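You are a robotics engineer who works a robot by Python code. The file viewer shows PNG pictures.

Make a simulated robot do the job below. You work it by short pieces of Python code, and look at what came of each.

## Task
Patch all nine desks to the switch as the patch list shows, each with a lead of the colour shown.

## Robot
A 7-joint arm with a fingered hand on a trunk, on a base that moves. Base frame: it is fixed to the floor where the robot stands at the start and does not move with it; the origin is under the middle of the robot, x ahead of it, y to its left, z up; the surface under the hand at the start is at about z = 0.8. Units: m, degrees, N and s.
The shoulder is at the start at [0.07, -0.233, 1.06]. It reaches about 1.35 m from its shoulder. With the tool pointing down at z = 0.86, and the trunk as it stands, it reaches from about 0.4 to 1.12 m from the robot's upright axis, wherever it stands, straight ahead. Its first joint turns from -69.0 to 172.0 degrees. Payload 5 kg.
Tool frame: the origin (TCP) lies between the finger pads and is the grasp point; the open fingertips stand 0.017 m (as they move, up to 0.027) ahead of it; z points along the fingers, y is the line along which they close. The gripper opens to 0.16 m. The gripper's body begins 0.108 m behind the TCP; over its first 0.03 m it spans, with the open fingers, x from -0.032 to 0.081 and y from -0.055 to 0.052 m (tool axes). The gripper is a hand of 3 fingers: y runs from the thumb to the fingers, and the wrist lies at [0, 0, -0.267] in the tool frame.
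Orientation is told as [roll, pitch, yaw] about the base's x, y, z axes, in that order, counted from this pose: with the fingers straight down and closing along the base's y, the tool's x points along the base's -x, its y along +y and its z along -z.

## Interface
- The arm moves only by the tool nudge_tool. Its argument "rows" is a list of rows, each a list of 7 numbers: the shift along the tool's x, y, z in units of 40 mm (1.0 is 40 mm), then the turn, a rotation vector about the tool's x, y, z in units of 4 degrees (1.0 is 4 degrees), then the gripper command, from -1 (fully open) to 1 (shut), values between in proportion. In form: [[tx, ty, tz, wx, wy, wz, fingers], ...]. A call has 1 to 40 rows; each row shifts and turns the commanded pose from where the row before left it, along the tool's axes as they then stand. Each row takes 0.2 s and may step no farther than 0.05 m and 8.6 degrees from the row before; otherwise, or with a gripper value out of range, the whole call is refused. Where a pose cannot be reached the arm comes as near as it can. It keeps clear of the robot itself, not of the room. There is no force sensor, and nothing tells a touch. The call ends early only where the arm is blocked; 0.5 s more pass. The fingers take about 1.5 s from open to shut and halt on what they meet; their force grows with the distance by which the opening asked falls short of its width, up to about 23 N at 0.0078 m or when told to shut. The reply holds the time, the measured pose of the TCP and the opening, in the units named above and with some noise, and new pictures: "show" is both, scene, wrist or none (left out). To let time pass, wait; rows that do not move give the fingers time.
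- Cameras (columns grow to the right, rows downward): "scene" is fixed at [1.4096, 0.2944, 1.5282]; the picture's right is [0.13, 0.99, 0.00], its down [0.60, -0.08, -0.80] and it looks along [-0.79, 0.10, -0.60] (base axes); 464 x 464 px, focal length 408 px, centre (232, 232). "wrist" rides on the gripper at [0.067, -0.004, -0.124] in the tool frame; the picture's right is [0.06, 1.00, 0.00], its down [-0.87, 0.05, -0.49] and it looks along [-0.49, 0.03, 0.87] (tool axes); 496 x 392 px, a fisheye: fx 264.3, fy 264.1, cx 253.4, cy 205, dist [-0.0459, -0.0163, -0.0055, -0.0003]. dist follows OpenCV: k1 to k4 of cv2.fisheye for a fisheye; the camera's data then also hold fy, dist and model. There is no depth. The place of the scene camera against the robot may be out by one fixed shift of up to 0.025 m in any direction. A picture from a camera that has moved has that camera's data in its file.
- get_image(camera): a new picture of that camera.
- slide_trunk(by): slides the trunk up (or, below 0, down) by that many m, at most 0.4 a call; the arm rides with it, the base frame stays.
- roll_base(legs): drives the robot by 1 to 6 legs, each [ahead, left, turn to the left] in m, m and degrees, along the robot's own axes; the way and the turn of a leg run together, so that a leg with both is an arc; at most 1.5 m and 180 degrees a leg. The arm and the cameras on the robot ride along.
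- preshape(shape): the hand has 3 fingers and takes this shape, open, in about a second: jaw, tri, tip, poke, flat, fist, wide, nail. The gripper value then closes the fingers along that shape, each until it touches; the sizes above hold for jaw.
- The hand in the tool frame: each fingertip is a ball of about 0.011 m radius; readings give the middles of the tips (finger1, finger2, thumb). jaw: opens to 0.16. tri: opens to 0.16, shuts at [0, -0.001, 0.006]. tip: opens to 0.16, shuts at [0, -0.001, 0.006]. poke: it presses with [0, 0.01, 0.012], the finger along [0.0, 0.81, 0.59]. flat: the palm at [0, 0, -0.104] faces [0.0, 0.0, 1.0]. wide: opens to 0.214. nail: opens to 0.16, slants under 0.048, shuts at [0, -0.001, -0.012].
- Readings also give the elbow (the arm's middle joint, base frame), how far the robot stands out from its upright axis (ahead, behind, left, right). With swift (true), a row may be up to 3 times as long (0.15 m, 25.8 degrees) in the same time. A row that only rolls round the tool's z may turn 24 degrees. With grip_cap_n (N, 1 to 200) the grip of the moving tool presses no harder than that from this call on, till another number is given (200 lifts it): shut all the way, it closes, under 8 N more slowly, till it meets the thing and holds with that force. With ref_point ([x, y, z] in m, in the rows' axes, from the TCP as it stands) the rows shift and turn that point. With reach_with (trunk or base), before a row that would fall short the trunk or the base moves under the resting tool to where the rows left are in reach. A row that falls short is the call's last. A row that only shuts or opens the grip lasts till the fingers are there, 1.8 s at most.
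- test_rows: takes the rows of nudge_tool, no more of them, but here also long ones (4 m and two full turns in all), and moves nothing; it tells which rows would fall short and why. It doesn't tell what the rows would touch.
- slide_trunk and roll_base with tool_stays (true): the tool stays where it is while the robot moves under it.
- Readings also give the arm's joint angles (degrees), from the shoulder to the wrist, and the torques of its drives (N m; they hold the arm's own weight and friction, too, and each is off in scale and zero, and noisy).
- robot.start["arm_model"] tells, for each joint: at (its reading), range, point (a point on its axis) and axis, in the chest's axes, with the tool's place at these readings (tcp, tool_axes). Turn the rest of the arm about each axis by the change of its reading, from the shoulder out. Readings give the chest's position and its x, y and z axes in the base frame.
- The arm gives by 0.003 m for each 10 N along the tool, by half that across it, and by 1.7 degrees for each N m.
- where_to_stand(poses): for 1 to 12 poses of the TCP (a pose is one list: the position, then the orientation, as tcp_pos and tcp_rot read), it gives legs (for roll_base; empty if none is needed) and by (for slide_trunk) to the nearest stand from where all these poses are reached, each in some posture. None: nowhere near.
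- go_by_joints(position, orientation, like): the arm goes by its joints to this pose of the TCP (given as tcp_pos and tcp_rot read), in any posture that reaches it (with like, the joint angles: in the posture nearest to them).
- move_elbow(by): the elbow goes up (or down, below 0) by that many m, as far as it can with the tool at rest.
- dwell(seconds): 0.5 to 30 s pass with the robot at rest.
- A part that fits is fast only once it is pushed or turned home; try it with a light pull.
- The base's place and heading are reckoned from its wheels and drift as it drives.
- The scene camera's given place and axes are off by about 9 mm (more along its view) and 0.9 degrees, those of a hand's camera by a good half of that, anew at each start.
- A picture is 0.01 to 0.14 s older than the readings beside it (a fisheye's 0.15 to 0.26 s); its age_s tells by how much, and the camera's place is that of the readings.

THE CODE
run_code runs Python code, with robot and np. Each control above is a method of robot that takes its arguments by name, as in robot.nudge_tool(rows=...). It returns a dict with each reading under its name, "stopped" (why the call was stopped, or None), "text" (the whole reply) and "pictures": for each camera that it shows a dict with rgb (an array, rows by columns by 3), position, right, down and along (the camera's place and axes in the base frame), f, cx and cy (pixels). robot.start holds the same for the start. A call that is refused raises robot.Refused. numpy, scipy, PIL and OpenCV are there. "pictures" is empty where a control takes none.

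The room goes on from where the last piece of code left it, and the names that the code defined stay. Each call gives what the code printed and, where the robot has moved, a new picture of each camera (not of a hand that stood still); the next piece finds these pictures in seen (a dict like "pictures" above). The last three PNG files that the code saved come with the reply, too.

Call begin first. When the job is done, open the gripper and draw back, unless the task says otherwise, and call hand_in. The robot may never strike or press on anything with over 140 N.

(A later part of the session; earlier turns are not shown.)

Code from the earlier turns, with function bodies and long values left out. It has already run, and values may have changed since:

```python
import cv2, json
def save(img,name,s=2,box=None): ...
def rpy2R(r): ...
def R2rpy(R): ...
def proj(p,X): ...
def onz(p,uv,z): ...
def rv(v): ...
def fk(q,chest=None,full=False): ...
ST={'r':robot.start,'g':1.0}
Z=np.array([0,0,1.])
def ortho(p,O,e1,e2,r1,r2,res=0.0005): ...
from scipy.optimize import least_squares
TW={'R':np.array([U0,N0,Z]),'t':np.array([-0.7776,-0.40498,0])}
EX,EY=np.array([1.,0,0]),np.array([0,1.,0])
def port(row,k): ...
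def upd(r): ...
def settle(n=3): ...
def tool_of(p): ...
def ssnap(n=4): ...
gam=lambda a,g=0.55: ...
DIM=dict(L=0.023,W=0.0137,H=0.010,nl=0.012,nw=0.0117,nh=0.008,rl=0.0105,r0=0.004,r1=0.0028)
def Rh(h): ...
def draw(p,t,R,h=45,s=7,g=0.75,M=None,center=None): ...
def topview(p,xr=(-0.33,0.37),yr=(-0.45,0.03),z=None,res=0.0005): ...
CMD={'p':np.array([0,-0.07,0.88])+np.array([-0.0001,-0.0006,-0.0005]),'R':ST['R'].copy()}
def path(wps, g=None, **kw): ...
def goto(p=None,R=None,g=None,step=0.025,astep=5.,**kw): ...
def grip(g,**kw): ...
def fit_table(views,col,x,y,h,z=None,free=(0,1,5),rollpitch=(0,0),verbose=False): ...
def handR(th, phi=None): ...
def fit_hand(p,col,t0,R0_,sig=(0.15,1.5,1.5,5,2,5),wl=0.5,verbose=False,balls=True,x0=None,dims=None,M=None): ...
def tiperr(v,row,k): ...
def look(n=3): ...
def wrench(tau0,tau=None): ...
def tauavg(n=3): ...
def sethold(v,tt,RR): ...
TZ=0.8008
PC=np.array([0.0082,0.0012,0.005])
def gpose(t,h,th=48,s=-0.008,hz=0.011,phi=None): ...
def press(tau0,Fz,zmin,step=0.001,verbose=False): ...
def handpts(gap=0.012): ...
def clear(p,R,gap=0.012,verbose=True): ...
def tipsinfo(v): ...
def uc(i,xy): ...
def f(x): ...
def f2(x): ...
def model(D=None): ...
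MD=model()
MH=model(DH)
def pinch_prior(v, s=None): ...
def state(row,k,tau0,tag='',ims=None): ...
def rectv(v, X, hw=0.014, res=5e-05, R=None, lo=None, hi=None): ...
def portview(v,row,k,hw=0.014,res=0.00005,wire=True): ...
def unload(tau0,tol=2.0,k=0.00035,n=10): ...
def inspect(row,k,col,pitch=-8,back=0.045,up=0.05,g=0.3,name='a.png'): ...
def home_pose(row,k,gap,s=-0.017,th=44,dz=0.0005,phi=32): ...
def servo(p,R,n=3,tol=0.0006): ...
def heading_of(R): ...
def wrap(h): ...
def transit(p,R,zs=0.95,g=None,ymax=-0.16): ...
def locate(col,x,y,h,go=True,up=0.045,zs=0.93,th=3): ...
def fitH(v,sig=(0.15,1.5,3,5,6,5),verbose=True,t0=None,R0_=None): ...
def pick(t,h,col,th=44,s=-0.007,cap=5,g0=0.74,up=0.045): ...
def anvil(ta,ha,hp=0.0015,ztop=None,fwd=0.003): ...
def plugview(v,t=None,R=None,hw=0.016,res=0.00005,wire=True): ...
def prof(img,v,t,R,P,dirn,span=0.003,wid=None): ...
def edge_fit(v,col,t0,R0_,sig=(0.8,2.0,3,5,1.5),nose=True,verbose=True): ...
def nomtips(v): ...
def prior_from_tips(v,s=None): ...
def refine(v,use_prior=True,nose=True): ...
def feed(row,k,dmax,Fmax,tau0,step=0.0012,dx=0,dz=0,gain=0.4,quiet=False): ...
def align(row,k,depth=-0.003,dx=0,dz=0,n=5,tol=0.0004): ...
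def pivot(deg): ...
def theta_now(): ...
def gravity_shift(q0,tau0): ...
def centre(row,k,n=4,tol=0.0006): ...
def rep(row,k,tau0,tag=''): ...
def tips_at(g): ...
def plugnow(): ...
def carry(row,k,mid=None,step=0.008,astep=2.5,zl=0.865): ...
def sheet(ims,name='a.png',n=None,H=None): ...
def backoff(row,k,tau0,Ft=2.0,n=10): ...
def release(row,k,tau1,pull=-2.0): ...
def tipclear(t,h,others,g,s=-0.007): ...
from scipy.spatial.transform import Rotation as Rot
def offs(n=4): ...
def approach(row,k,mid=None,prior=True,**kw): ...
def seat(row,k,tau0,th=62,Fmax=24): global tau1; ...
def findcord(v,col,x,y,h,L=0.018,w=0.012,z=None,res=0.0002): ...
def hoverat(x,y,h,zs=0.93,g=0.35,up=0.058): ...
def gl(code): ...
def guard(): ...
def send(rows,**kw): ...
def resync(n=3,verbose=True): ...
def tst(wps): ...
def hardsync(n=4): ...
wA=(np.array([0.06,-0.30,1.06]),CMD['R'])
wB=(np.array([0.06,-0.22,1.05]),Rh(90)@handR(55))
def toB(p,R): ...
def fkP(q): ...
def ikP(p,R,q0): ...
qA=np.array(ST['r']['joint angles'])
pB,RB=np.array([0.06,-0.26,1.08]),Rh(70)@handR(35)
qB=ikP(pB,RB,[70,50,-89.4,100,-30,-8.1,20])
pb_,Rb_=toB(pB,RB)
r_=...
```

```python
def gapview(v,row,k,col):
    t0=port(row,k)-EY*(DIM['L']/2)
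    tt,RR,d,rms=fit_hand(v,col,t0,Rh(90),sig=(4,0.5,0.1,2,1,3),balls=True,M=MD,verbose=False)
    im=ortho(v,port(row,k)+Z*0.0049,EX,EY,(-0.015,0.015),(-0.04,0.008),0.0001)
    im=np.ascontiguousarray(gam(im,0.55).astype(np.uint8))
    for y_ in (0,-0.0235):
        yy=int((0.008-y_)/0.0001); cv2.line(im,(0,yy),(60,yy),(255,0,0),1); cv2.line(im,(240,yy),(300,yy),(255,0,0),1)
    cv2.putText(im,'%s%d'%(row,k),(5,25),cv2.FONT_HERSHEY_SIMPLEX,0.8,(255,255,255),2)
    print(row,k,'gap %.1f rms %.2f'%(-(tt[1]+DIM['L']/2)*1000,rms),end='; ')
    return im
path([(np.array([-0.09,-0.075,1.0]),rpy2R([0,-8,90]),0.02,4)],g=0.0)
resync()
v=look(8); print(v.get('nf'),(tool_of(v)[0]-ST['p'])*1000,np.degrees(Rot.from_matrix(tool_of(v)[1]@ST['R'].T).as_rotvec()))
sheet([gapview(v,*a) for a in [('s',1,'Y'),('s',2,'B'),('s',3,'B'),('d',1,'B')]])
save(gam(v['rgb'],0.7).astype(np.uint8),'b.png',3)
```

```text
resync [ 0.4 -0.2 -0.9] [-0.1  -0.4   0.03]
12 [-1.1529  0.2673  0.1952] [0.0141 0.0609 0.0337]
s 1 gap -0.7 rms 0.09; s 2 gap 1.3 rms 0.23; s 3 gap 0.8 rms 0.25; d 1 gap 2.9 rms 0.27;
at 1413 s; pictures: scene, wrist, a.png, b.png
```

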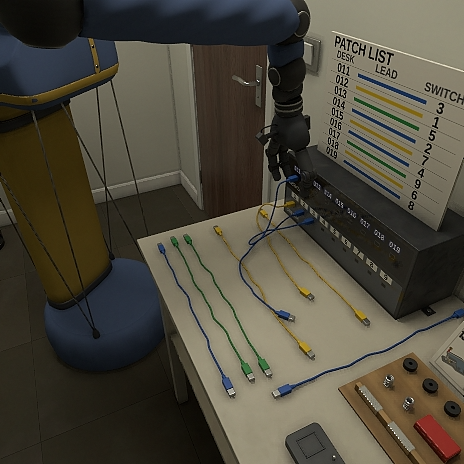

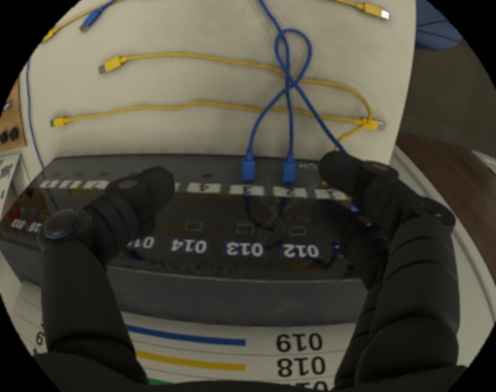

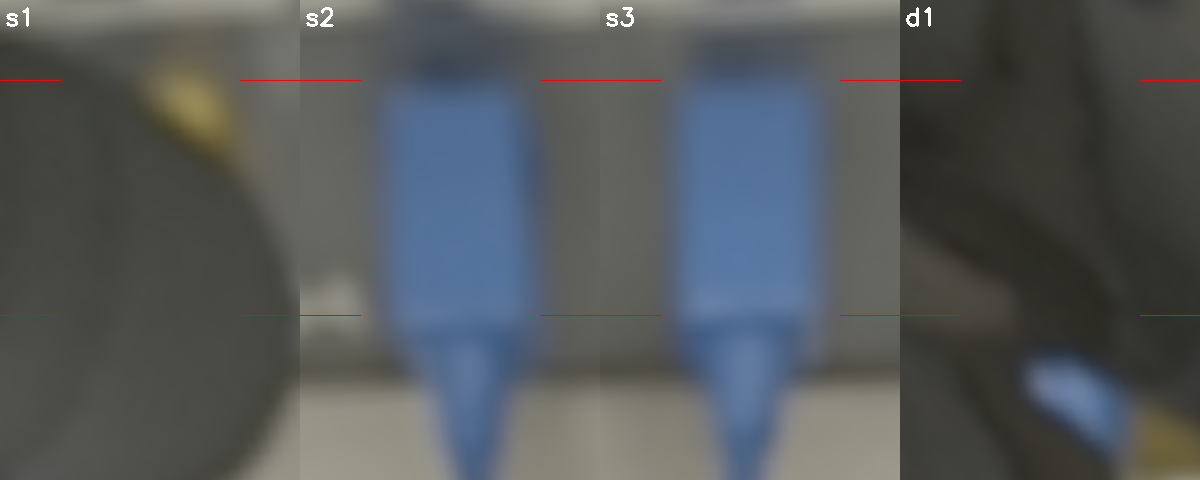

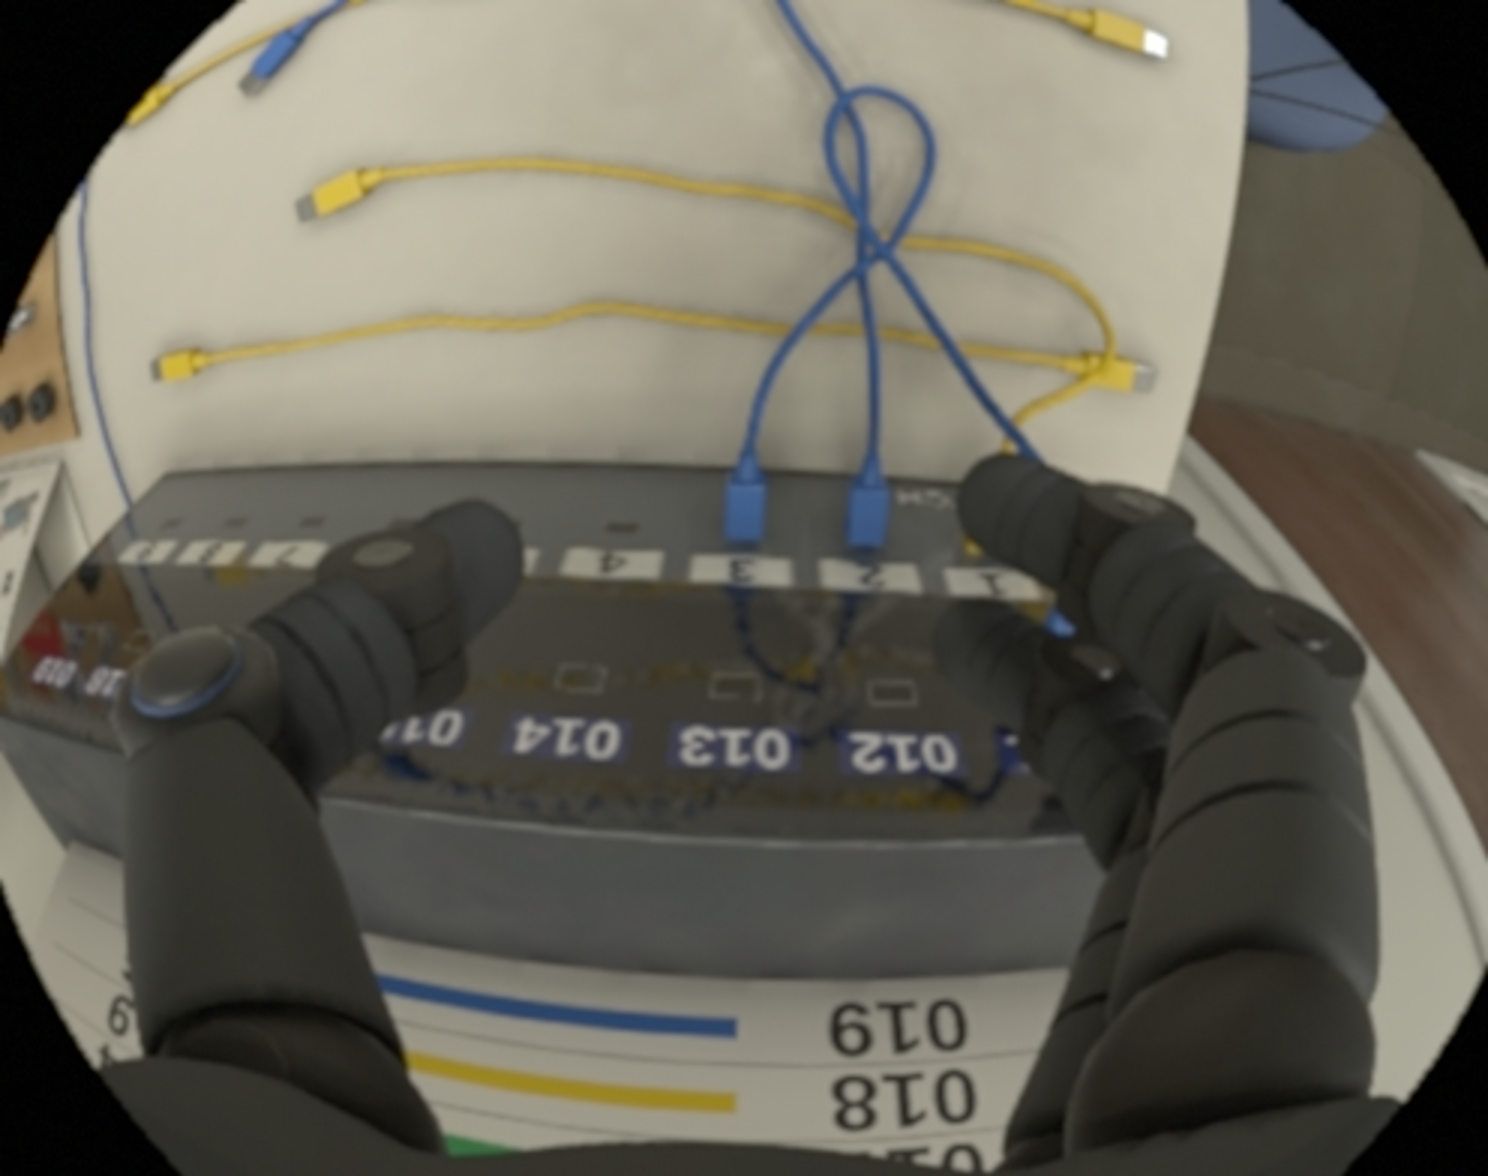

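```python
goto(CMD['p']-EX*0.06,step=0.02)
v=look(8)
ims=[gapview(v,*a) for a in [('s',1,'Y'),('s',2,'B'),('s',3,'B'),('d',1,'B')]]
sp=ssnap(4)
print(np.round(onz(sp,(305,293),TZ+0.005),3),np.round(onz(sp,(286,316),TZ+0.005),3))
ta,ha,v,im1=locate('B',0.122,-0.209,28,go=True,zs=1.03)
resync()
t,h,v,im2=locate('Y',0.09,-0.135,10,go=True)
tv=topview(v,(-0.02,0.22),(-0.27,-0.03),res=0.0004)
sheet(ims+[im1,im2,tv])
```

```text
s 1 gap 0.2 rms 0.30; s 2 gap 1.5 rms 0.25; s 3 gap 1.0 rms 0.27; d 1 gap 1.0 rms 0.24; [[ 0.087 -0.135  0.806]] [[ 0.128 -0.211  0.806]]
plug B [ 0.1228 -0.2153  0.8057] h 37.1 rms 0.132 rp [0. 0.]
resync [-1.7 -2.8 -0.3] [ 0.07  0.4  -0.01]
plug Y [ 0.0847 -0.1345  0.8057] h 13.2 rms 0.043 rp [0. 0.]
at 1428 s; pictures: scene, wrist, a.png
```

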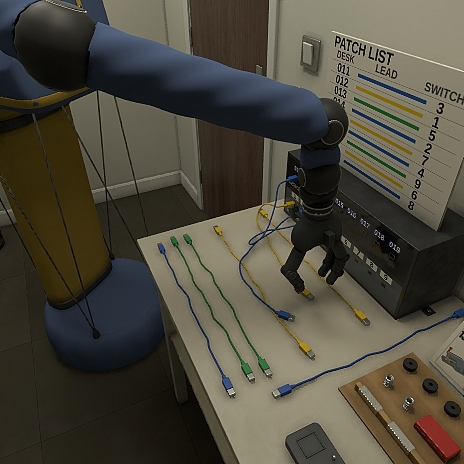

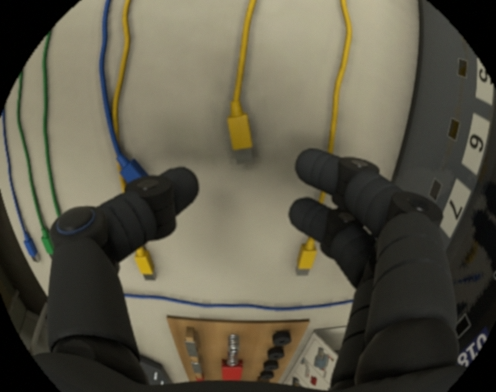

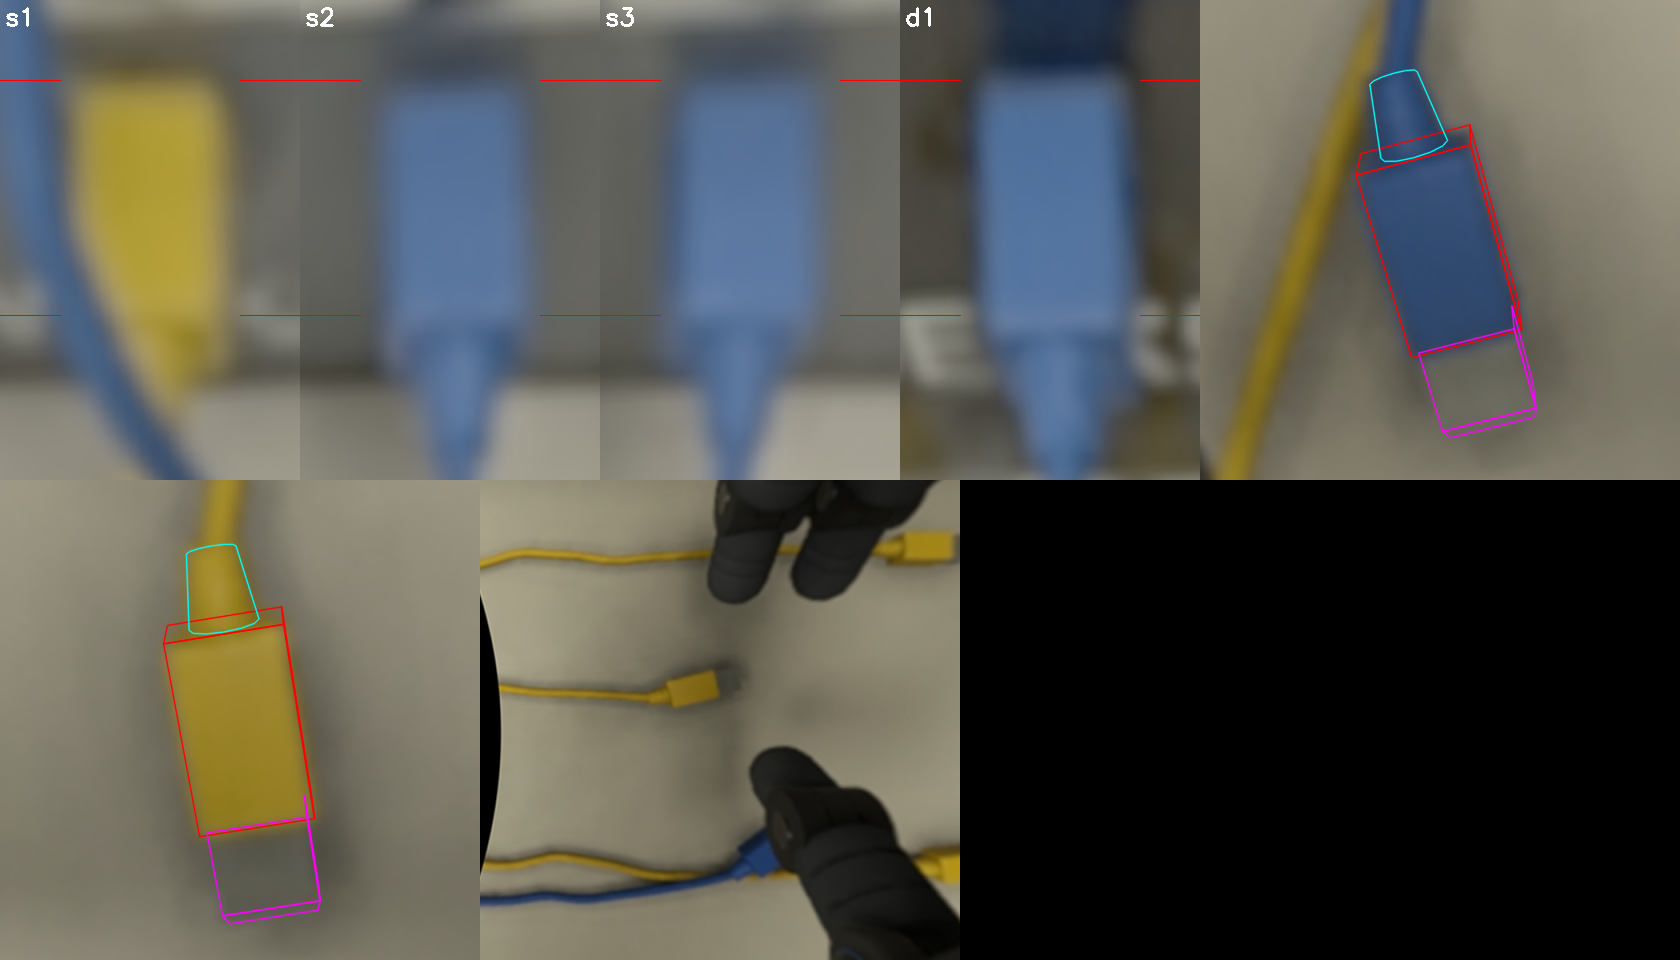

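```python
resync()
ims=pick(t,h,'Y',g0=0.75)
ims+=anvil(ta,ha)
sheet(ims,H=380)
```

```text
resync [ 0.9  3.1 -2.2] [-0.19  0.04 -0.22]
hand fit [ 0.01  0.56  0.68 -1.07  0.21 -0.14  6.92  0.25] rms 0.22 tip shift [0.01 0.51 0.59]
touch 4.0 pressed 4.0 [  0.9   1.2 -10.3]
hand fit [  0.13  -3.04   1.71 -11.01   6.41   3.34   8.52  -0.09] rms 0.28 tip shift [-0.06 -1.89 -1.14]
hand fit [ 0.   -0.06 -1.04 -2.61  1.54 -0.16  7.04 -0.24] rms 0.29 tip shift [-0.   -0.14 -1.7 ]
tips in plug frame [[-6.1, 14.0, 7.2], [6.7, -8.7, 23.2], [-6.8, -16.8, 2.2]] gap 0.0042
(5.7 -0.2 31.3) (5.2 -0.7 31.3) (4.5 -1.5 31.3) (3.6 -1.0 31.3) (0.8 -3.2 30.2) (-0.4 1.0 31.3) (-0.7 -1.3 31.3) (-1.0 -2.8 31.3) (-1.3 -4.4 31.3) (-1.1 -5.5 29.8) (-2.1 -5.5 29.8) 
hand fit [-0.01  0.82  1.02 -7.42 -9.06 -1.73 -5.78  7.95] rms 0.31 tip shift [-0.33  0.34  4.9 ]
tips in plug frame [[-6.4, 11.8, 7.2], [6.8, -15.9, 14.6], [-7.1, -15.6, -0.8]] gap 0.001
at 1477 s; pictures: scene, wrist, a.png
```

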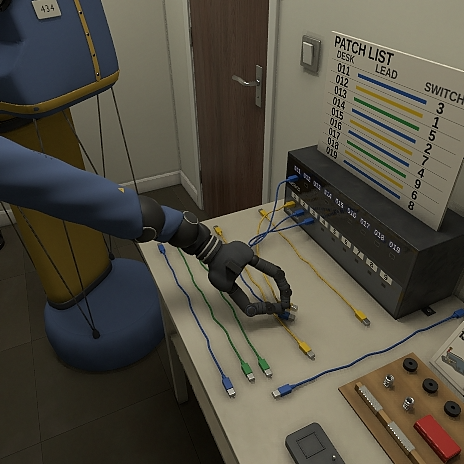

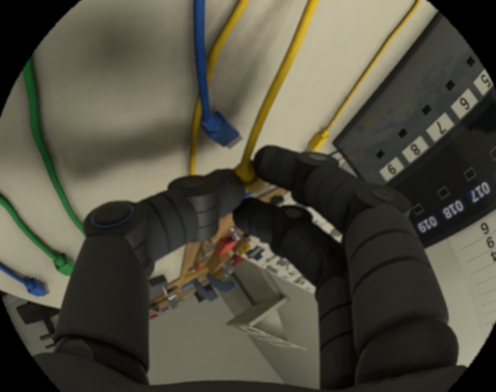

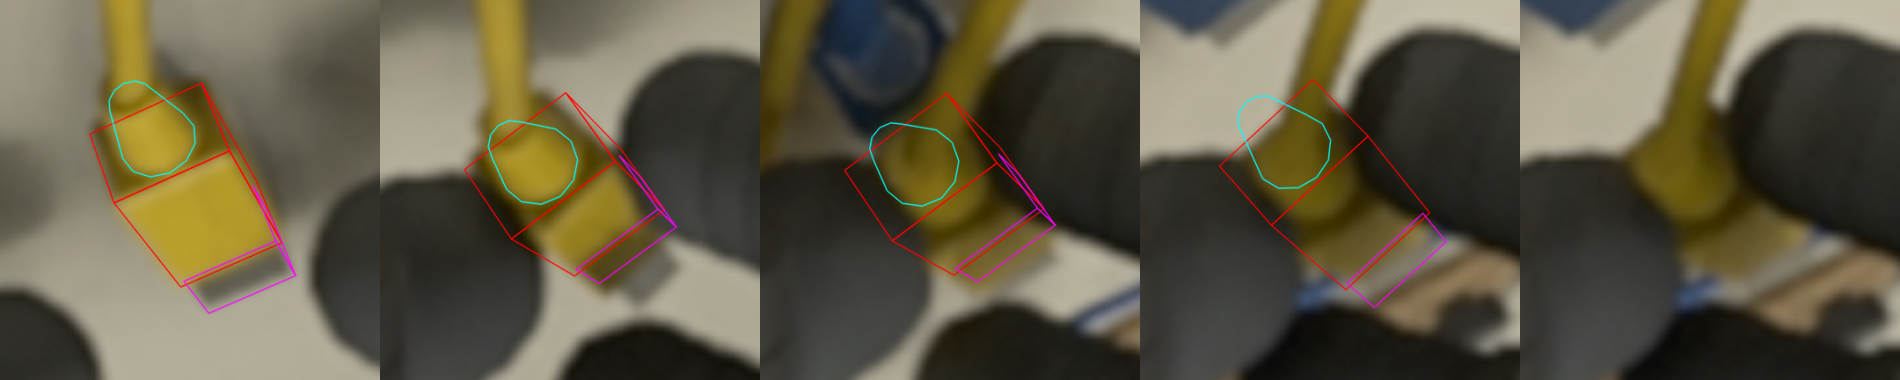

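```python
goto(CMD['p']+Z*0.03+np.array([-0.02,0.03,0]),step=0.006)
v=settle(16)
def nomhold(v,s=-0.007,hz=0.003,th=44):
    # plug pose from the fingertips and the nominal hand attitude
    tp,tR=tool_of(v); tips=np.array(v['tips']); m=tp+tR@((tips[0]+tips[2])/2)
    Rp=tR@handR(th).T
    return m+Rp@np.array([-s,0.0016,-hz]),Rp
t0_,Rn=nomhold(v)
print(np.linalg.norm(v['tips'][0]-v['tips'][2]), Rn)
out=[]
for rl in (0,-30,30,90):
    tt,RR,d,rms=fit_hand(v,'Y',t0_,Rn@rv(np.radians([rl,0,0])),sig=(2,2,3,10,10,8),verbose=False)
    print(rl,round(rms,3),np.round(Rot.from_matrix(Rn.T@RR).as_euler('xyz',degrees=True),1),np.round((tt-t0_)@Rn*1000,1)); out.append(draw(v,tt,RR,40,7,M=MH))
c_=np.array(proj(v,t0_[None]))[0]
sheet([draw(v,t0_,Rn,40,7,M=MH)]+out+[plugview(v,t0_,Rn,wire=False)])
```

```text
0.028511927328751383 [[ 0.8373 -0.5462  0.0236]
 [ 0.5293  0.799  -0.2852]
 [ 0.1369  0.2513  0.9582]]
0 0.24 [-6.7 -1.   2. ] [0.3 1.8 0.9]
-30 0.251 [-29.1   3.9   1.5] [0.  0.1 1.9]
30 0.259 [37.9  6.9 -9.4] [-0.1 -2.4  1.1]
90 0.302 [87.3 -1.4  9. ] [-0.9 -0.4  0.3]
at 1479 s; pictures: scene, wrist, a.png
```

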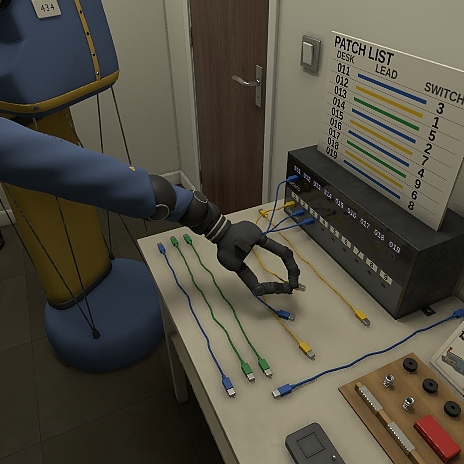

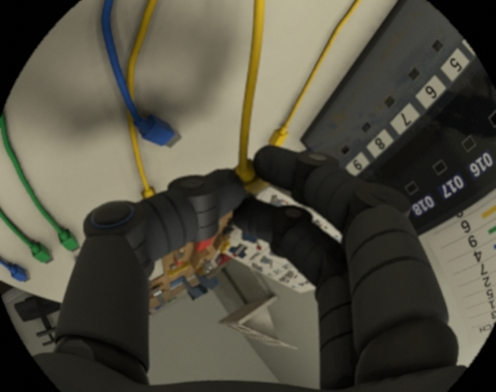

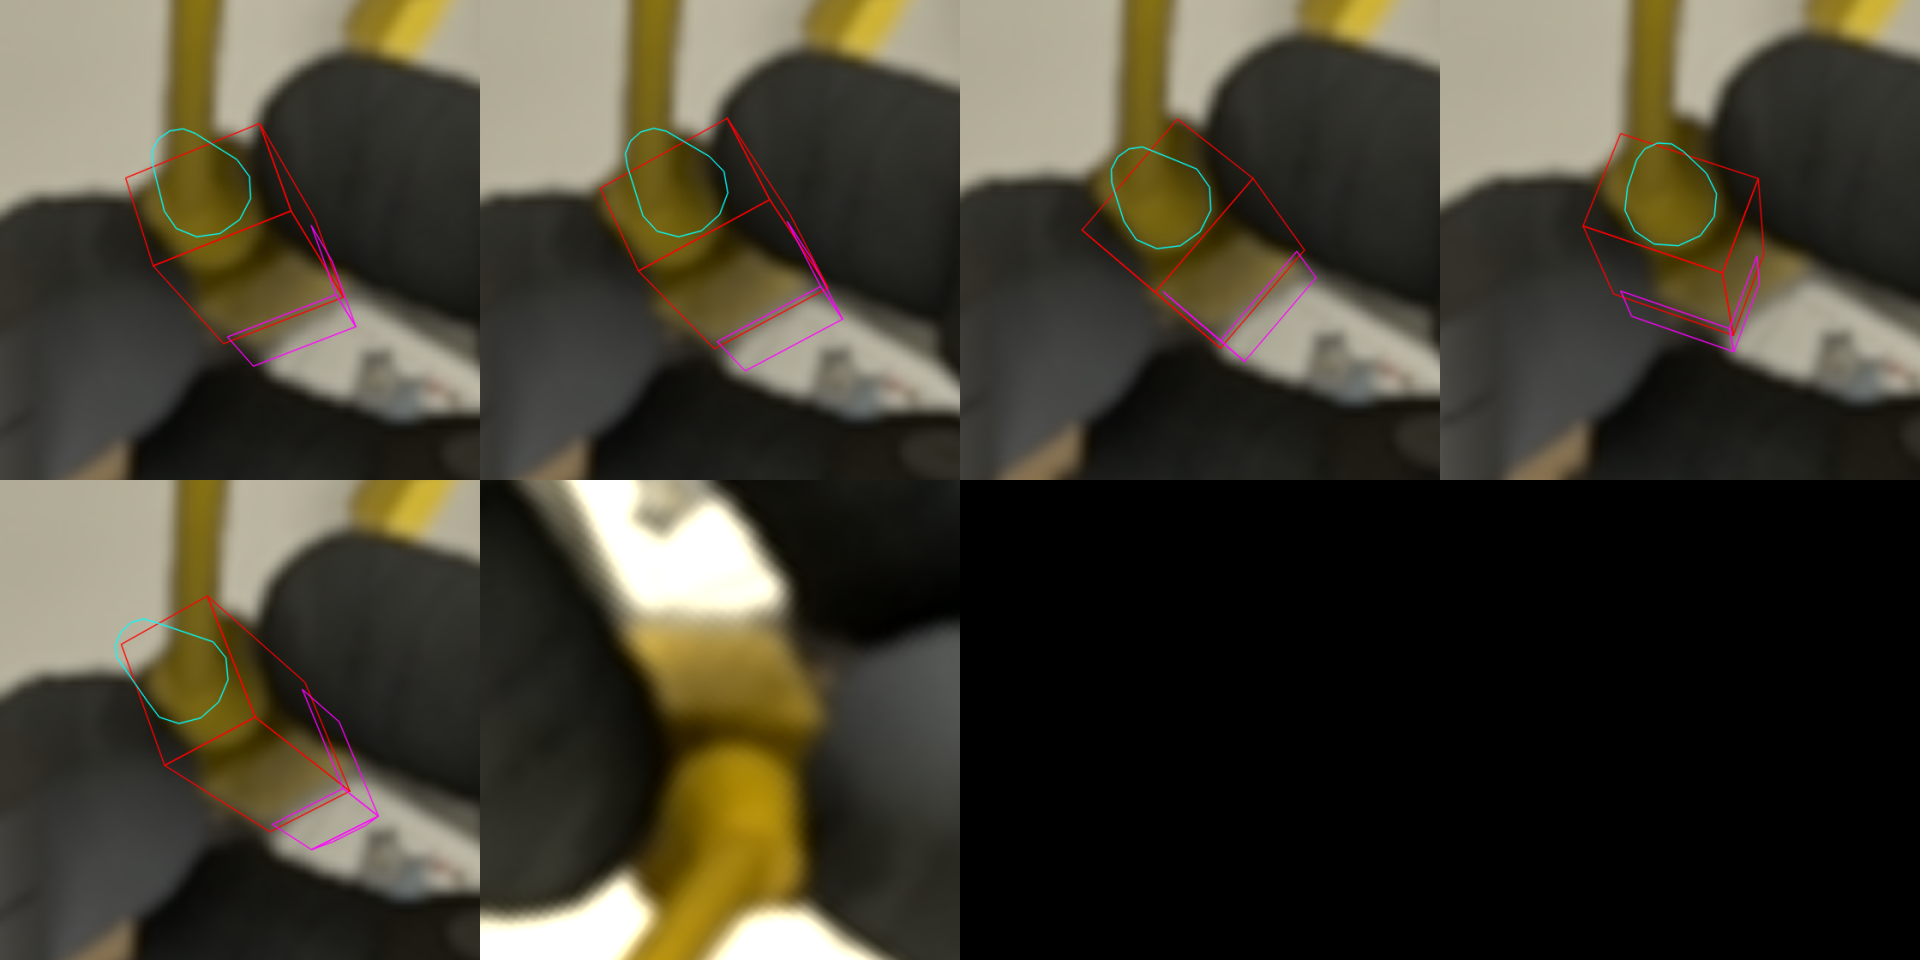

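```python
def thumbz(): return (ST['p']+ST['R']@np.array(ST['r']['fingertips'][2]))[2]-TZ
def putdown(x,y,h,zt=0.0145,g=0.62):
    pg,Rg=gpose(np.array([x,y,TZ+0.0049]),h,44,-0.007)
    if clear(pg,Rg,verbose=False) is not None and clear(pg,Rg,verbose=False)<0.002: raise RuntimeError('near box')
    goto(pg+Z*0.03,Rg,step=0.008,astep=2.5)
    resync(2)
    goto(pg+Z*0.014,Rg,step=0.005)
    tau0=tauavg(3)
    for i in range(14):
        F=wrench(tau0,tauavg(2)); z=thumbz()
        if F[2]<-3.5 or z<zt: break
        goto(CMD['p']-Z*0.0015,step=0.001)
    print('down at %.1f'%(z*1000),np.round(F,1))
    grip(g)
putdown(0.07,-0.135,10)
v=settle(8)
tq=np.array([0.07,-0.135,TZ+0.0049])
sheet([draw(v,tq,Rh(10),50,6,M=MH)])
```

```text
resync [ 1.  -3.2  0.7] [ 0.29 -0.24  0.06]
down at 14.9 [-1.6 -0.1 -5.6]
at 1505 s; pictures: scene, wrist, a.png
```

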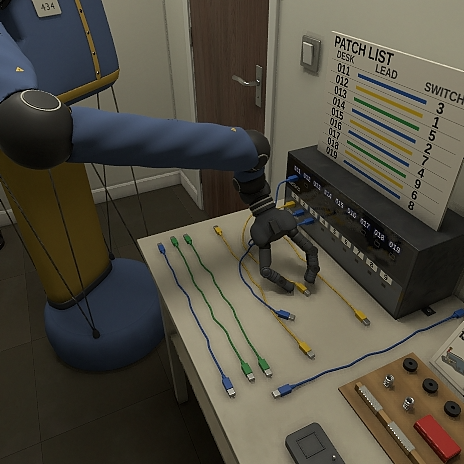

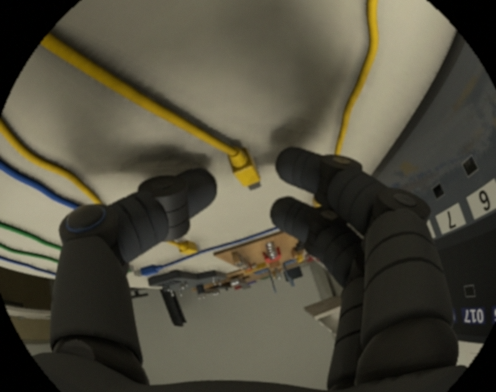

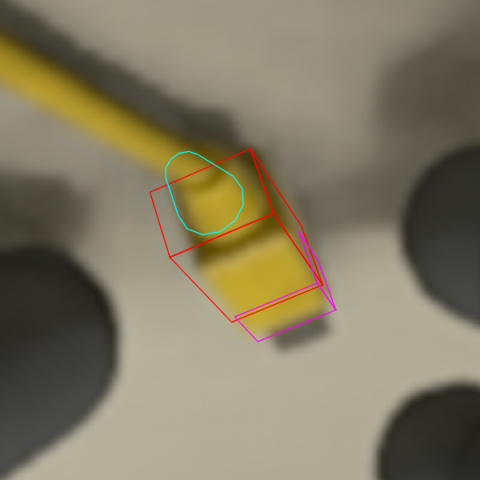

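```python
def tipover(h,cl=0.0127,sgn=1):
    L=Rh(h)[:,1]*sgn; p0=CMD['p'].copy(); R=CMD['R'].copy()
    path([(p0+L*(cl-0.002),R,0.004,3),(p0+L*(cl+0.011)+Z*0.005,R,0.0015,3),(p0+L*(cl+0.004)+Z*0.012,R,0.004,3)])
print(thumbz())
tipover(10)
v=settle(6)
im0=draw(v,tq+Rh(10)[:,1]*0.012,Rh(10),50,6,M=MH)
goto(CMD['p']+Z*0.025,step=0.008)
t,h,v,im2=locate('Y',0.068,-0.123,10,go=True)
ta,ha,v1,im1=locate('B',0.1228,-0.2153,37,go=True)
sheet([im0,im2,im1])
```

```text
0.012700516676850682
plug Y [ 0.0698 -0.1273  0.8057] h 6.7 rms 0.071 rp [0. 0.]
plug B [ 0.1207 -0.2151  0.8057] h 39.4 rms 0.132 rp [0. 0.]
at 1520 s; pictures: scene, wrist, a.png
```

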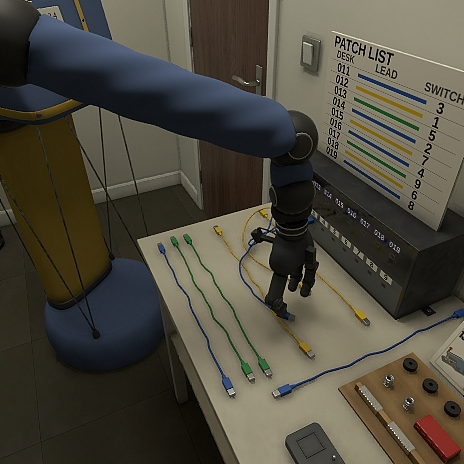

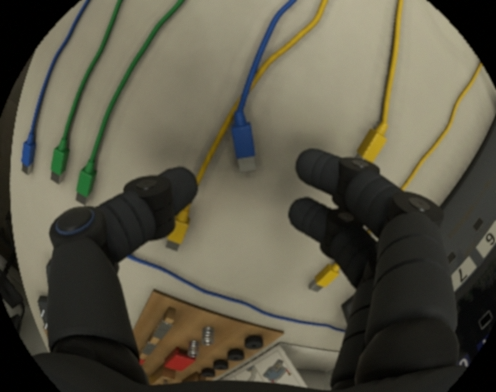

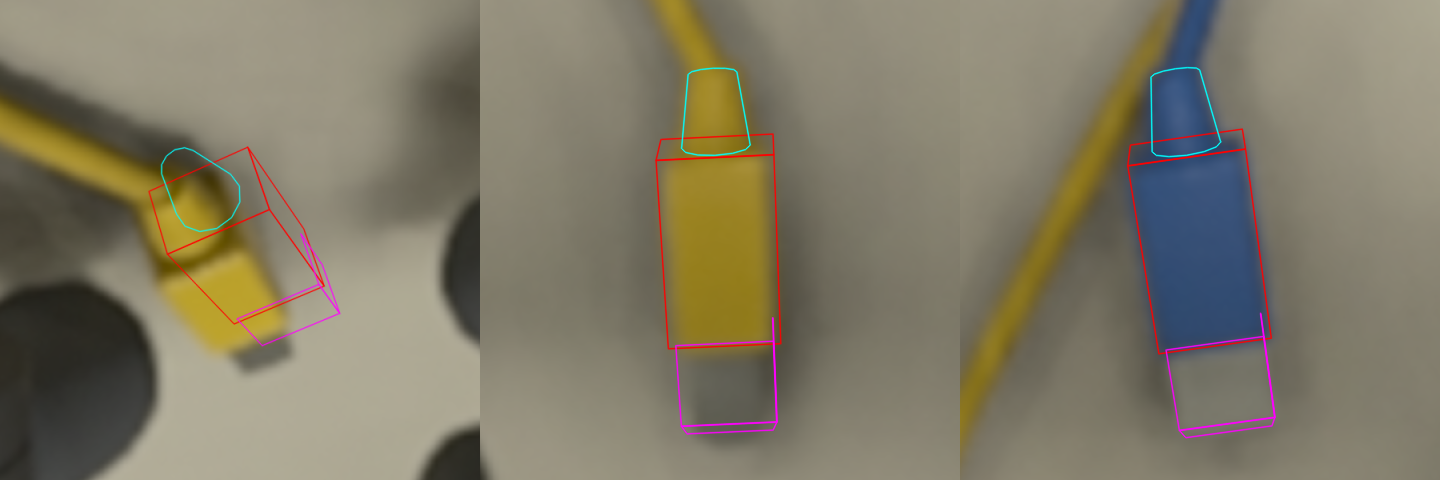

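```python
def thumbpos(v):
    tp,tR=tool_of(v); return tp+tR@np.array(v['tips'][2])
def sidefit(col,t,h):
    v=hoverat(t[0],t[1],h)
    t2,R2,rms=fit_table([v],col,t[0],t[1],h,rollpitch=(90,0),verbose=True)
    return t2,wrap(np.degrees(np.arctan2(R2[1,0],R2[0,0]))),v,draw(v,t2,R2,40,6)
def rollover(t,h,Fz=3.5):
    R=Rh(h)@handR(40); L=Rh(h)[:,1]
    tgt=np.array([t[0],t[1],TZ+0.0254])-L*0.003
    th=tips_at(0.62)[2]
    goto(tgt+Z*0.02-R@th,R,g=0.62,step=0.012,astep=3)
    resync(2)
    goto(CMD['p']-Z*0.015,step=0.005)
    for i in range(2):
        v=look(2); e=tgt+Z*0.005-thumbpos(v); goto(CMD['p']+e,step=0.002)
    tau0=tauavg(3)
    for i in range(12):
        F=wrench(tau0,tauavg(2))
        if F[2]<-Fz: break
        goto(CMD['p']-Z*0.0008,step=0.001)
    v=look(2); print('touch',np.round((thumbpos(v)-t)@Rh(h)*1000,1),np.round(F,1))
    ims=[draw(v,t,Rh(h)@rv(np.radians([90,0,0])),50,4)]
    goto(CMD['p']-L*0.008,step=0.0015)
    v=look(2); ims.append(draw(v,t,Rh(h)@rv(np.radians([90,0,0])),50,4)); print(np.round(wrench(tau0),1))
    goto(CMD['p']-L*0.009,step=0.0015)
    v=look(2); ims.append(draw(v,t,Rh(h)@rv(np.radians([90,0,0])),50,4)); print(np.round(wrench(tau0),1))
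    goto(CMD['p']+Z*0.015,step=0.004)
    v=look(2); ims.append(draw(v,t,Rh(h)@rv(np.radians([90,0,0])),50,4))
    return ims
ts,hs,v,im0=sidefit('Y',t,h)
print(ts,hs)
sheet([im0])
```

```text
plug Y [ 0.0684 -0.1279  0.8075] h 7.1 rms 0.100 rp [90.  0.]
Traceback (most recent call last):
  File "code130", line 30, in <module>
    ts,hs,v,im0=sidefit('Y',t,h)
                ~~~~~~~^^^^^^^^^
  File "code130", line 5, in sidefit
    t2,R2,rms=fit_table([v],col,t[0],t[1],h,rollpitch=(90,0),verbose=True)
    ^^^^^^^^^
ValueError: too many values to unpack (expected 3)
at 1525 s; pictures: scene, wrist
```

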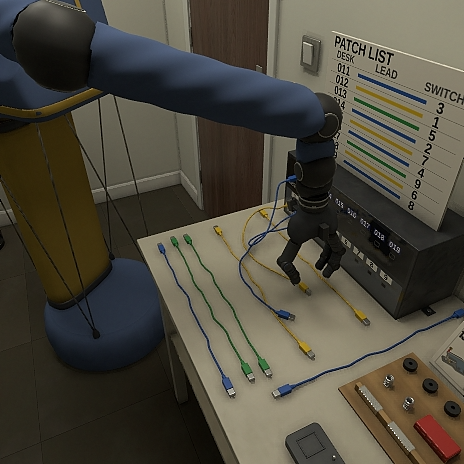

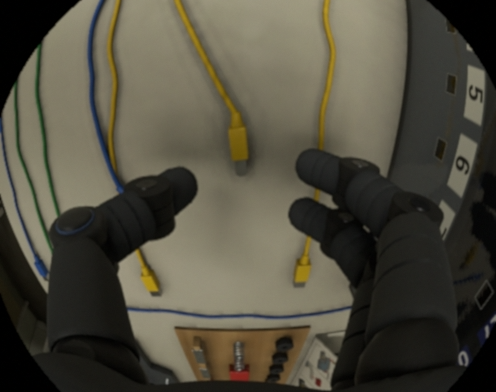

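```python
def sidefit(col,t,h):
    v=hoverat(t[0],t[1],h)
    o=fit_table([v],col,t[0],t[1],h,rollpitch=(90,0),verbose=True)
    t2=o[0]; R2=[x for x in o if np.shape(x)==(3,3)][0]
    return t2,wrap(np.degrees(np.arctan2(R2[1,0],R2[0,0]))),v,draw(v,t2,R2,40,6)
ts,hs,v,im0=sidefit('Y',t,h)
R_=Rh(hs)@handR(40); p_=np.array([ts[0],ts[1],TZ+0.0254])-R_@tips_at(0.62)[2]
c_=clear(p_,R_,0.03); print(c_)
assert c_>0.005
ims=rollover(ts,hs)
sheet([im0]+ims,H=380)
```

```text
plug Y [ 0.0684 -0.1275  0.8075] h 7.5 rms 0.097 rp [90.  0.]
box clearance 27.7 mm (pip)
0.02770587427980524
resync [-2.1  1.4  1.8] [-0.3   0.08 -0.18]
touch [-1.1 -2.3 21. ] [ 0.   0.1 -5.6]
[ 0.3  0.1 -0.2]
[ 0.2 -0.1 -0.8]
at 1553 s; pictures: scene, wrist, a.png
```

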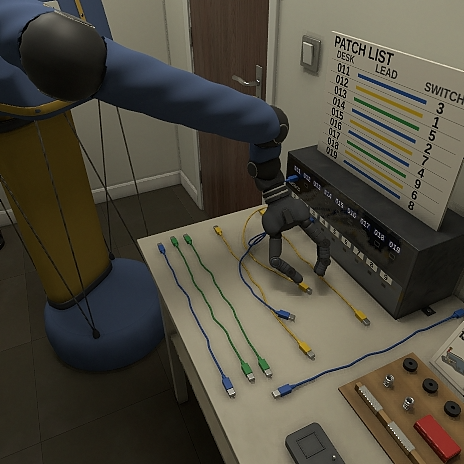

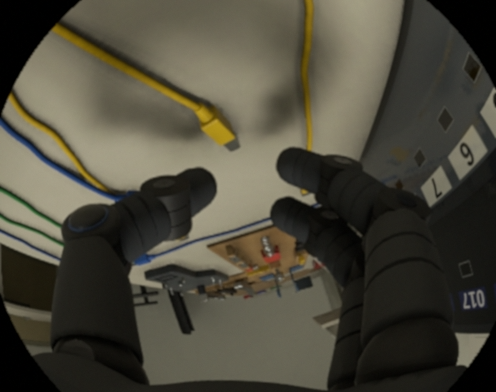

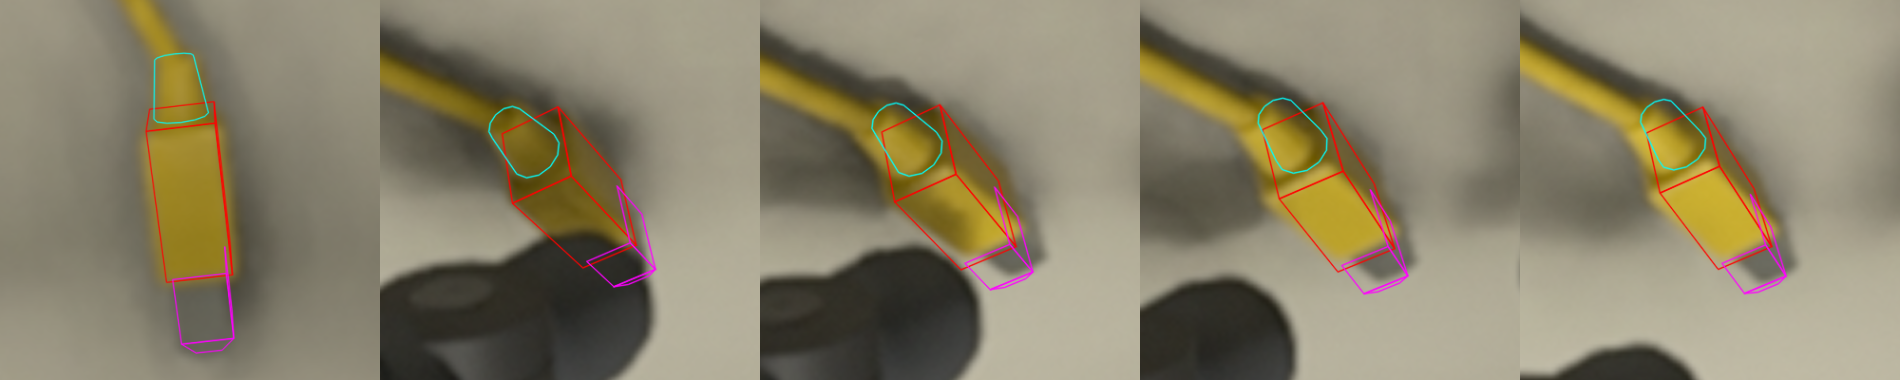

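```python
def rollover(t,h,Fz=6,off=0.0015,n=12):
    R=Rh(h)@handR(40); L=Rh(h)[:,1]; Rs=Rh(h)@rv(np.radians([90,0,0]))
    tgt=np.array([t[0],t[1],TZ+0.0265])-L*off
    th=tips_at(0.62)[2]
    goto(tgt+Z*0.02-R@th,R,g=0.62,step=0.012,astep=3)
    resync(2)
    goto(CMD['p']-Z*0.014,step=0.005)
    for i in range(2):
        v=look(2); e=tgt+Z*0.005-thumbpos(v); goto(CMD['p']+e,step=0.002)
    tau0=tauavg(3)
    for i in range(14):
        F=wrench(tau0,tauavg(2))
        if F[2]<-Fz: break
        goto(CMD['p']-Z*0.0008,step=0.001)
    ims=[]
    for i in range(n):
        v=look(2); F=wrench(tau0,tauavg(1)); q=(thumbpos(v)-t)@Rh(h)
        print('(%.1f %.1f %.1f|%.0f)'%(*(q*1000),F[2]),end=' ')
        if i%2==0: ims.append(draw(v,t,Rs,45,4))
        if thumbpos(v)[2]-TZ<0.0215 and i>2: break
        dz=np.clip((-F[2]-Fz)*0.00018,-0.001,0.0008)
        goto(CMD['p']-L*0.0013+Z*dz,step=0.0015)
    goto(CMD['p']+Z*0.018,step=0.004)
    v=look(2); ims.append(draw(v,t,Rs,45,4)); print()
    return ims
ts,hs,v,im0=sidefit('Y',ts,hs)
ims=rollover(ts,hs)
sheet([im0]+ims,H=380)
```

```text
plug Y [ 0.0671 -0.1278  0.8075] h 15.3 rms 0.082 rp [90.  0.]
resync [-0.8 -1.3  1.2] [-0.12  0.09  0.28]
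(0.3 -1.3 19.9|-8) (-0.7 -2.6 19.8|-5) (-0.9 -4.0 21.6|-6) (-0.2 -5.8 20.3|-5) (-0.3 -7.0 20.1|-5) (-0.4 -8.5 20.4|-6) (-0.5 -9.8 20.2|-7) (-2.5 -11.0 17.3|-1) (-1.7 -12.6 16.8|0) (-1.5 -13.5 15.4|-0) (-1.7 -15.6 15.4|-0) (-2.0 -16.2 14.9|-1)
at 1601 s; pictures: scene, wrist, a.png
```

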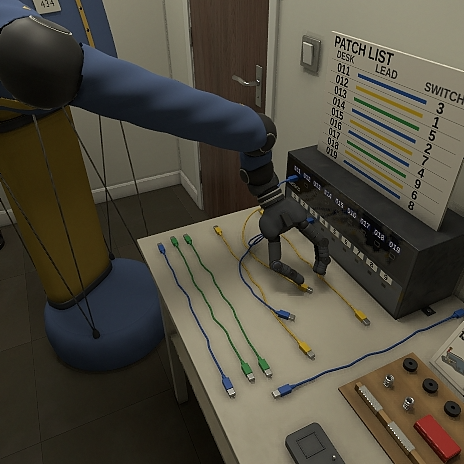

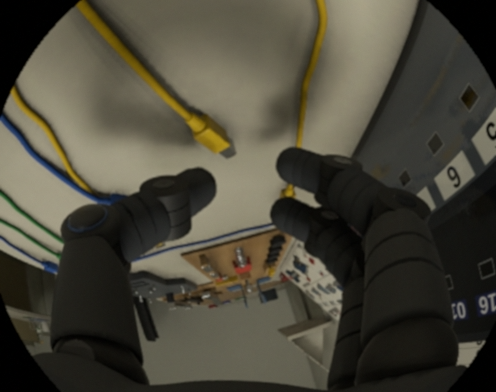

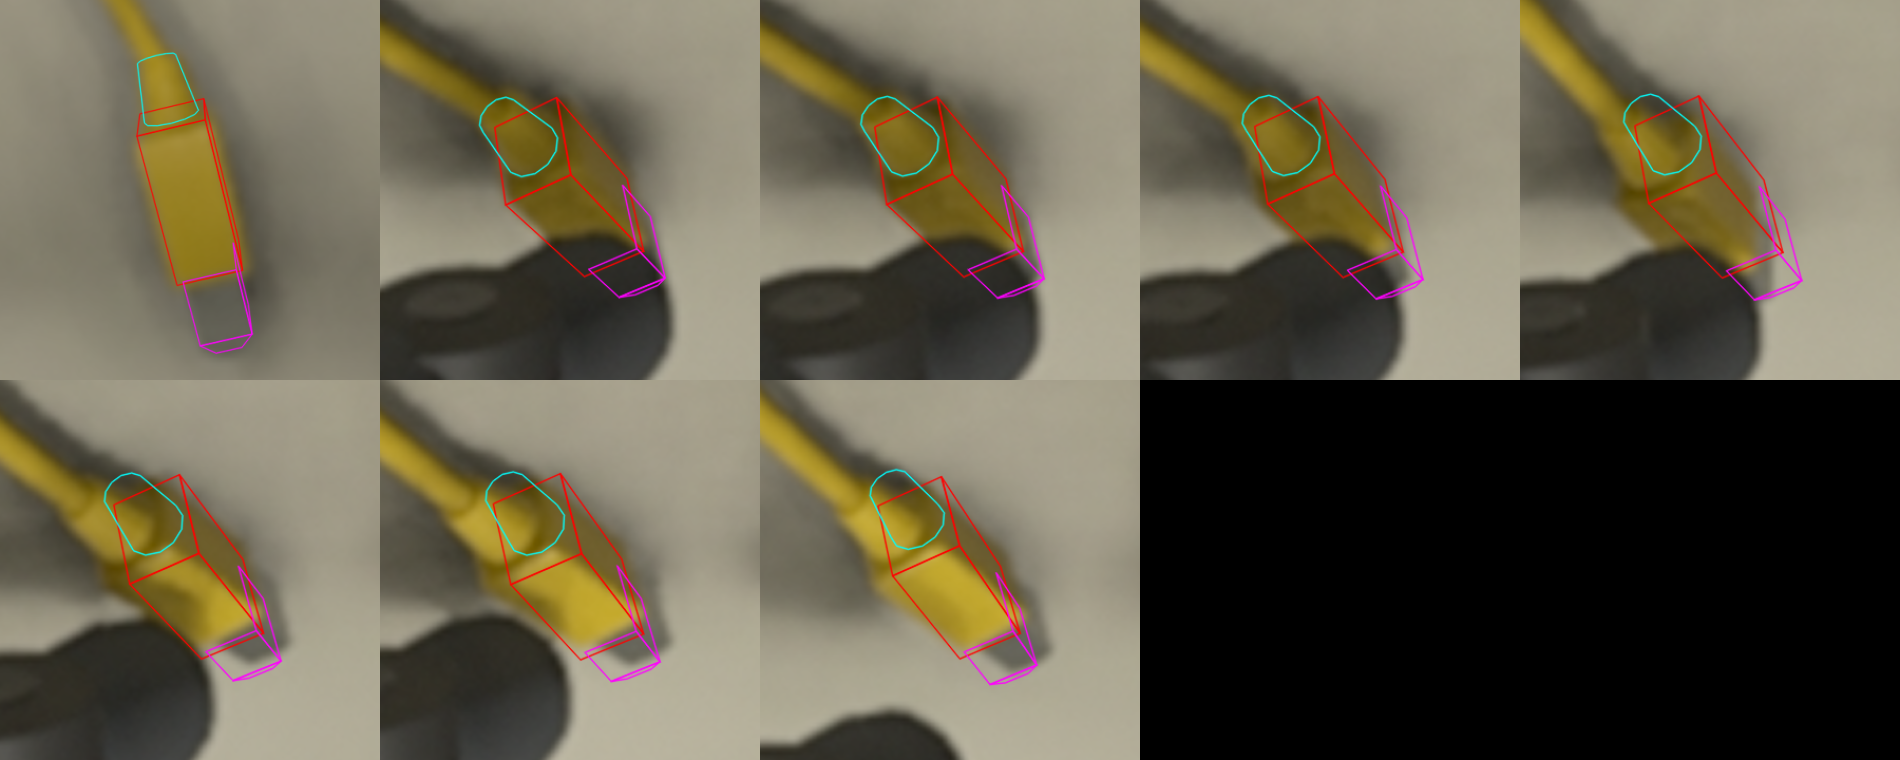

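```python
Hp=handpts(0.006); print(Hp)
def lowest(R,gap=0.006):
    # lowest point of hand below the pinch point
    o=[]
    for h_ in handpts(gap):
        X=np.array(h_[1]); r=h_[2]; o.append(((R@(X-PC))[2]-r,h_[0]))
    return min(o)
for th_ in (20,30,44):
  for rl in (-45,45):
    print(th_,rl,[ (pt,round(lowest(rv(np.radians([0,pt,0]))@rv(np.radians([rl,0,0]))@handR(th_))[0]*1000),lowest(rv(np.radians([0,pt,0]))@rv(np.radians([rl,0,0]))@handR(th_))[1]) for pt in (0,15,30,45)])
```

```text
[('ball', (0.015, 0.013999999999999999, 0.006), 0.011), ('nail', (0.009999999999999998, 0.016, 0.018), 0.001), ('nail', (0.02, 0.016, 0.018), 0.001), ('dip', (0.015, 0.03, -0.013), 0.0135), ('pip', (0.015, 0.0577, -0.049), 0.016), ('ball', (-0.015, 0.013999999999999999, 0.006), 0.011), ('nail', (-0.02, 0.016, 0.018), 0.001), ('nail', (-0.009999999999999998, 0.016, 0.018), 0.001), ('dip', (-0.015, 0.03, -0.013), 0.0135), ('pip', (-0.015, 0.0577, -0.049), 0.016), ('tball', (0, -0.013999999999999999, 0.005), 0.012), ('tnail', (-0.006, -0.018, 0.018), 0.001), ('tnail', (0.006, -0.018, 0.018), 0.001), ('tdip', (0, -0.0277, -0.0165), 0.015), ('tpip', (0, -0.0577, -0.052), 0.018), ('palm', (0, -0.025, -0.135), 0.036), ('palm', (0, 0.025, -0.135), 0.036), ('cam', (0.068, -0.004, -0.125), 0.02), ('wrist', (0, 0, -0.2), 0.05), ('wrist', (0, 0, -0.267), 0.055)]
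20 -45 [(0, -24, 'nail'), (15, -23, 'nail'), (30, -21, 'nail'), (45, -27, 'nail')]
20 45 [(0, -28, 'tpip'), (15, -27, 'tnail'), (30, -27, 'tnail'), (45, -25, 'nail')]
30 -45 [(0, -23, 'nail'), (15, -23, 'nail'), (30, -22, 'nail'), (45, -24, 'nail')]
30 45 [(0, -33, 'tpip'), (15, -26, 'tnail'), (30, -26, 'tnail'), (45, -25, 'tnail')]
44 -45 [(0, -23, 'nail'), (15, -23, 'nail'), (30, -23, 'nail'), (45, -20, 'nail')]
44 45 [(0, -41, 'tpip'), (15, -27, 'tpip'), (30, -26, 'tnail'), (45, -25, 'tnail')]
at 1601 s; pictures: none, as the robot has not moved
```

```python
def rollover(t,h,Fz=7,off=-0.0005,sg=-1):
    R=Rh(h)@handR(40); L=Rh(h)[:,1]*sg; Rs=Rh(h)@rv(np.radians([90,0,0]))
    tgt=np.array([t[0],t[1],TZ+0.0265])+L*off+Rh(h)[:,0]*0.002
    th=tips_at(0.62)[2]
    goto(tgt+Z*0.02-R@th,R,g=0.62,step=0.012,astep=3)
    resync(2)
    goto(CMD['p']-Z*0.014,step=0.005)
    for i in range(2):
        v=look(2); e=tgt+Z*0.004-thumbpos(v); goto(CMD['p']+e,step=0.002)
    tau0=tauavg(3)
    for i in range(14):
        F=wrench(tau0)
        if F[2]<-Fz: break
        goto(CMD['p']-Z*0.0009,step=0.001)
    print('touch',np.round(F,1),np.round((ST['p']+ST['R']@np.array(ST['r']['fingertips'][2])-t)@Rh(h)*1000,1))
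    p0=CMD['p'].copy(); Rc=CMD['R'].copy()
    path([(p0+L*0.012,Rc,0.006,3),(p0+L*0.018-Z*0.002,Rc,0.006,3),(p0+L*0.022+Z*0.008,Rc,0.012,3),(p0+L*0.022+Z*0.02,Rc,0.012,3)])
    v=look(3)
    return [draw(v,t,Rs,45,6)]
ts,hs,v,im0=sidefit('Y',ts,hs+8)
ims=rollover(ts,hs)
sheet([im0]+ims,H=480)
```

```text
plug Y [ 0.0672 -0.1294  0.8075] h 26.7 rms 0.071 rp [90.  0.]
resync [ 0.7  0.3 -3.5] [ 0.12  0.14 -0.06]
touch [ 0.7  2.7 -8.8] [ 1.7  1.9 22.2]
at 1621 s; pictures: scene, wrist, a.png
```

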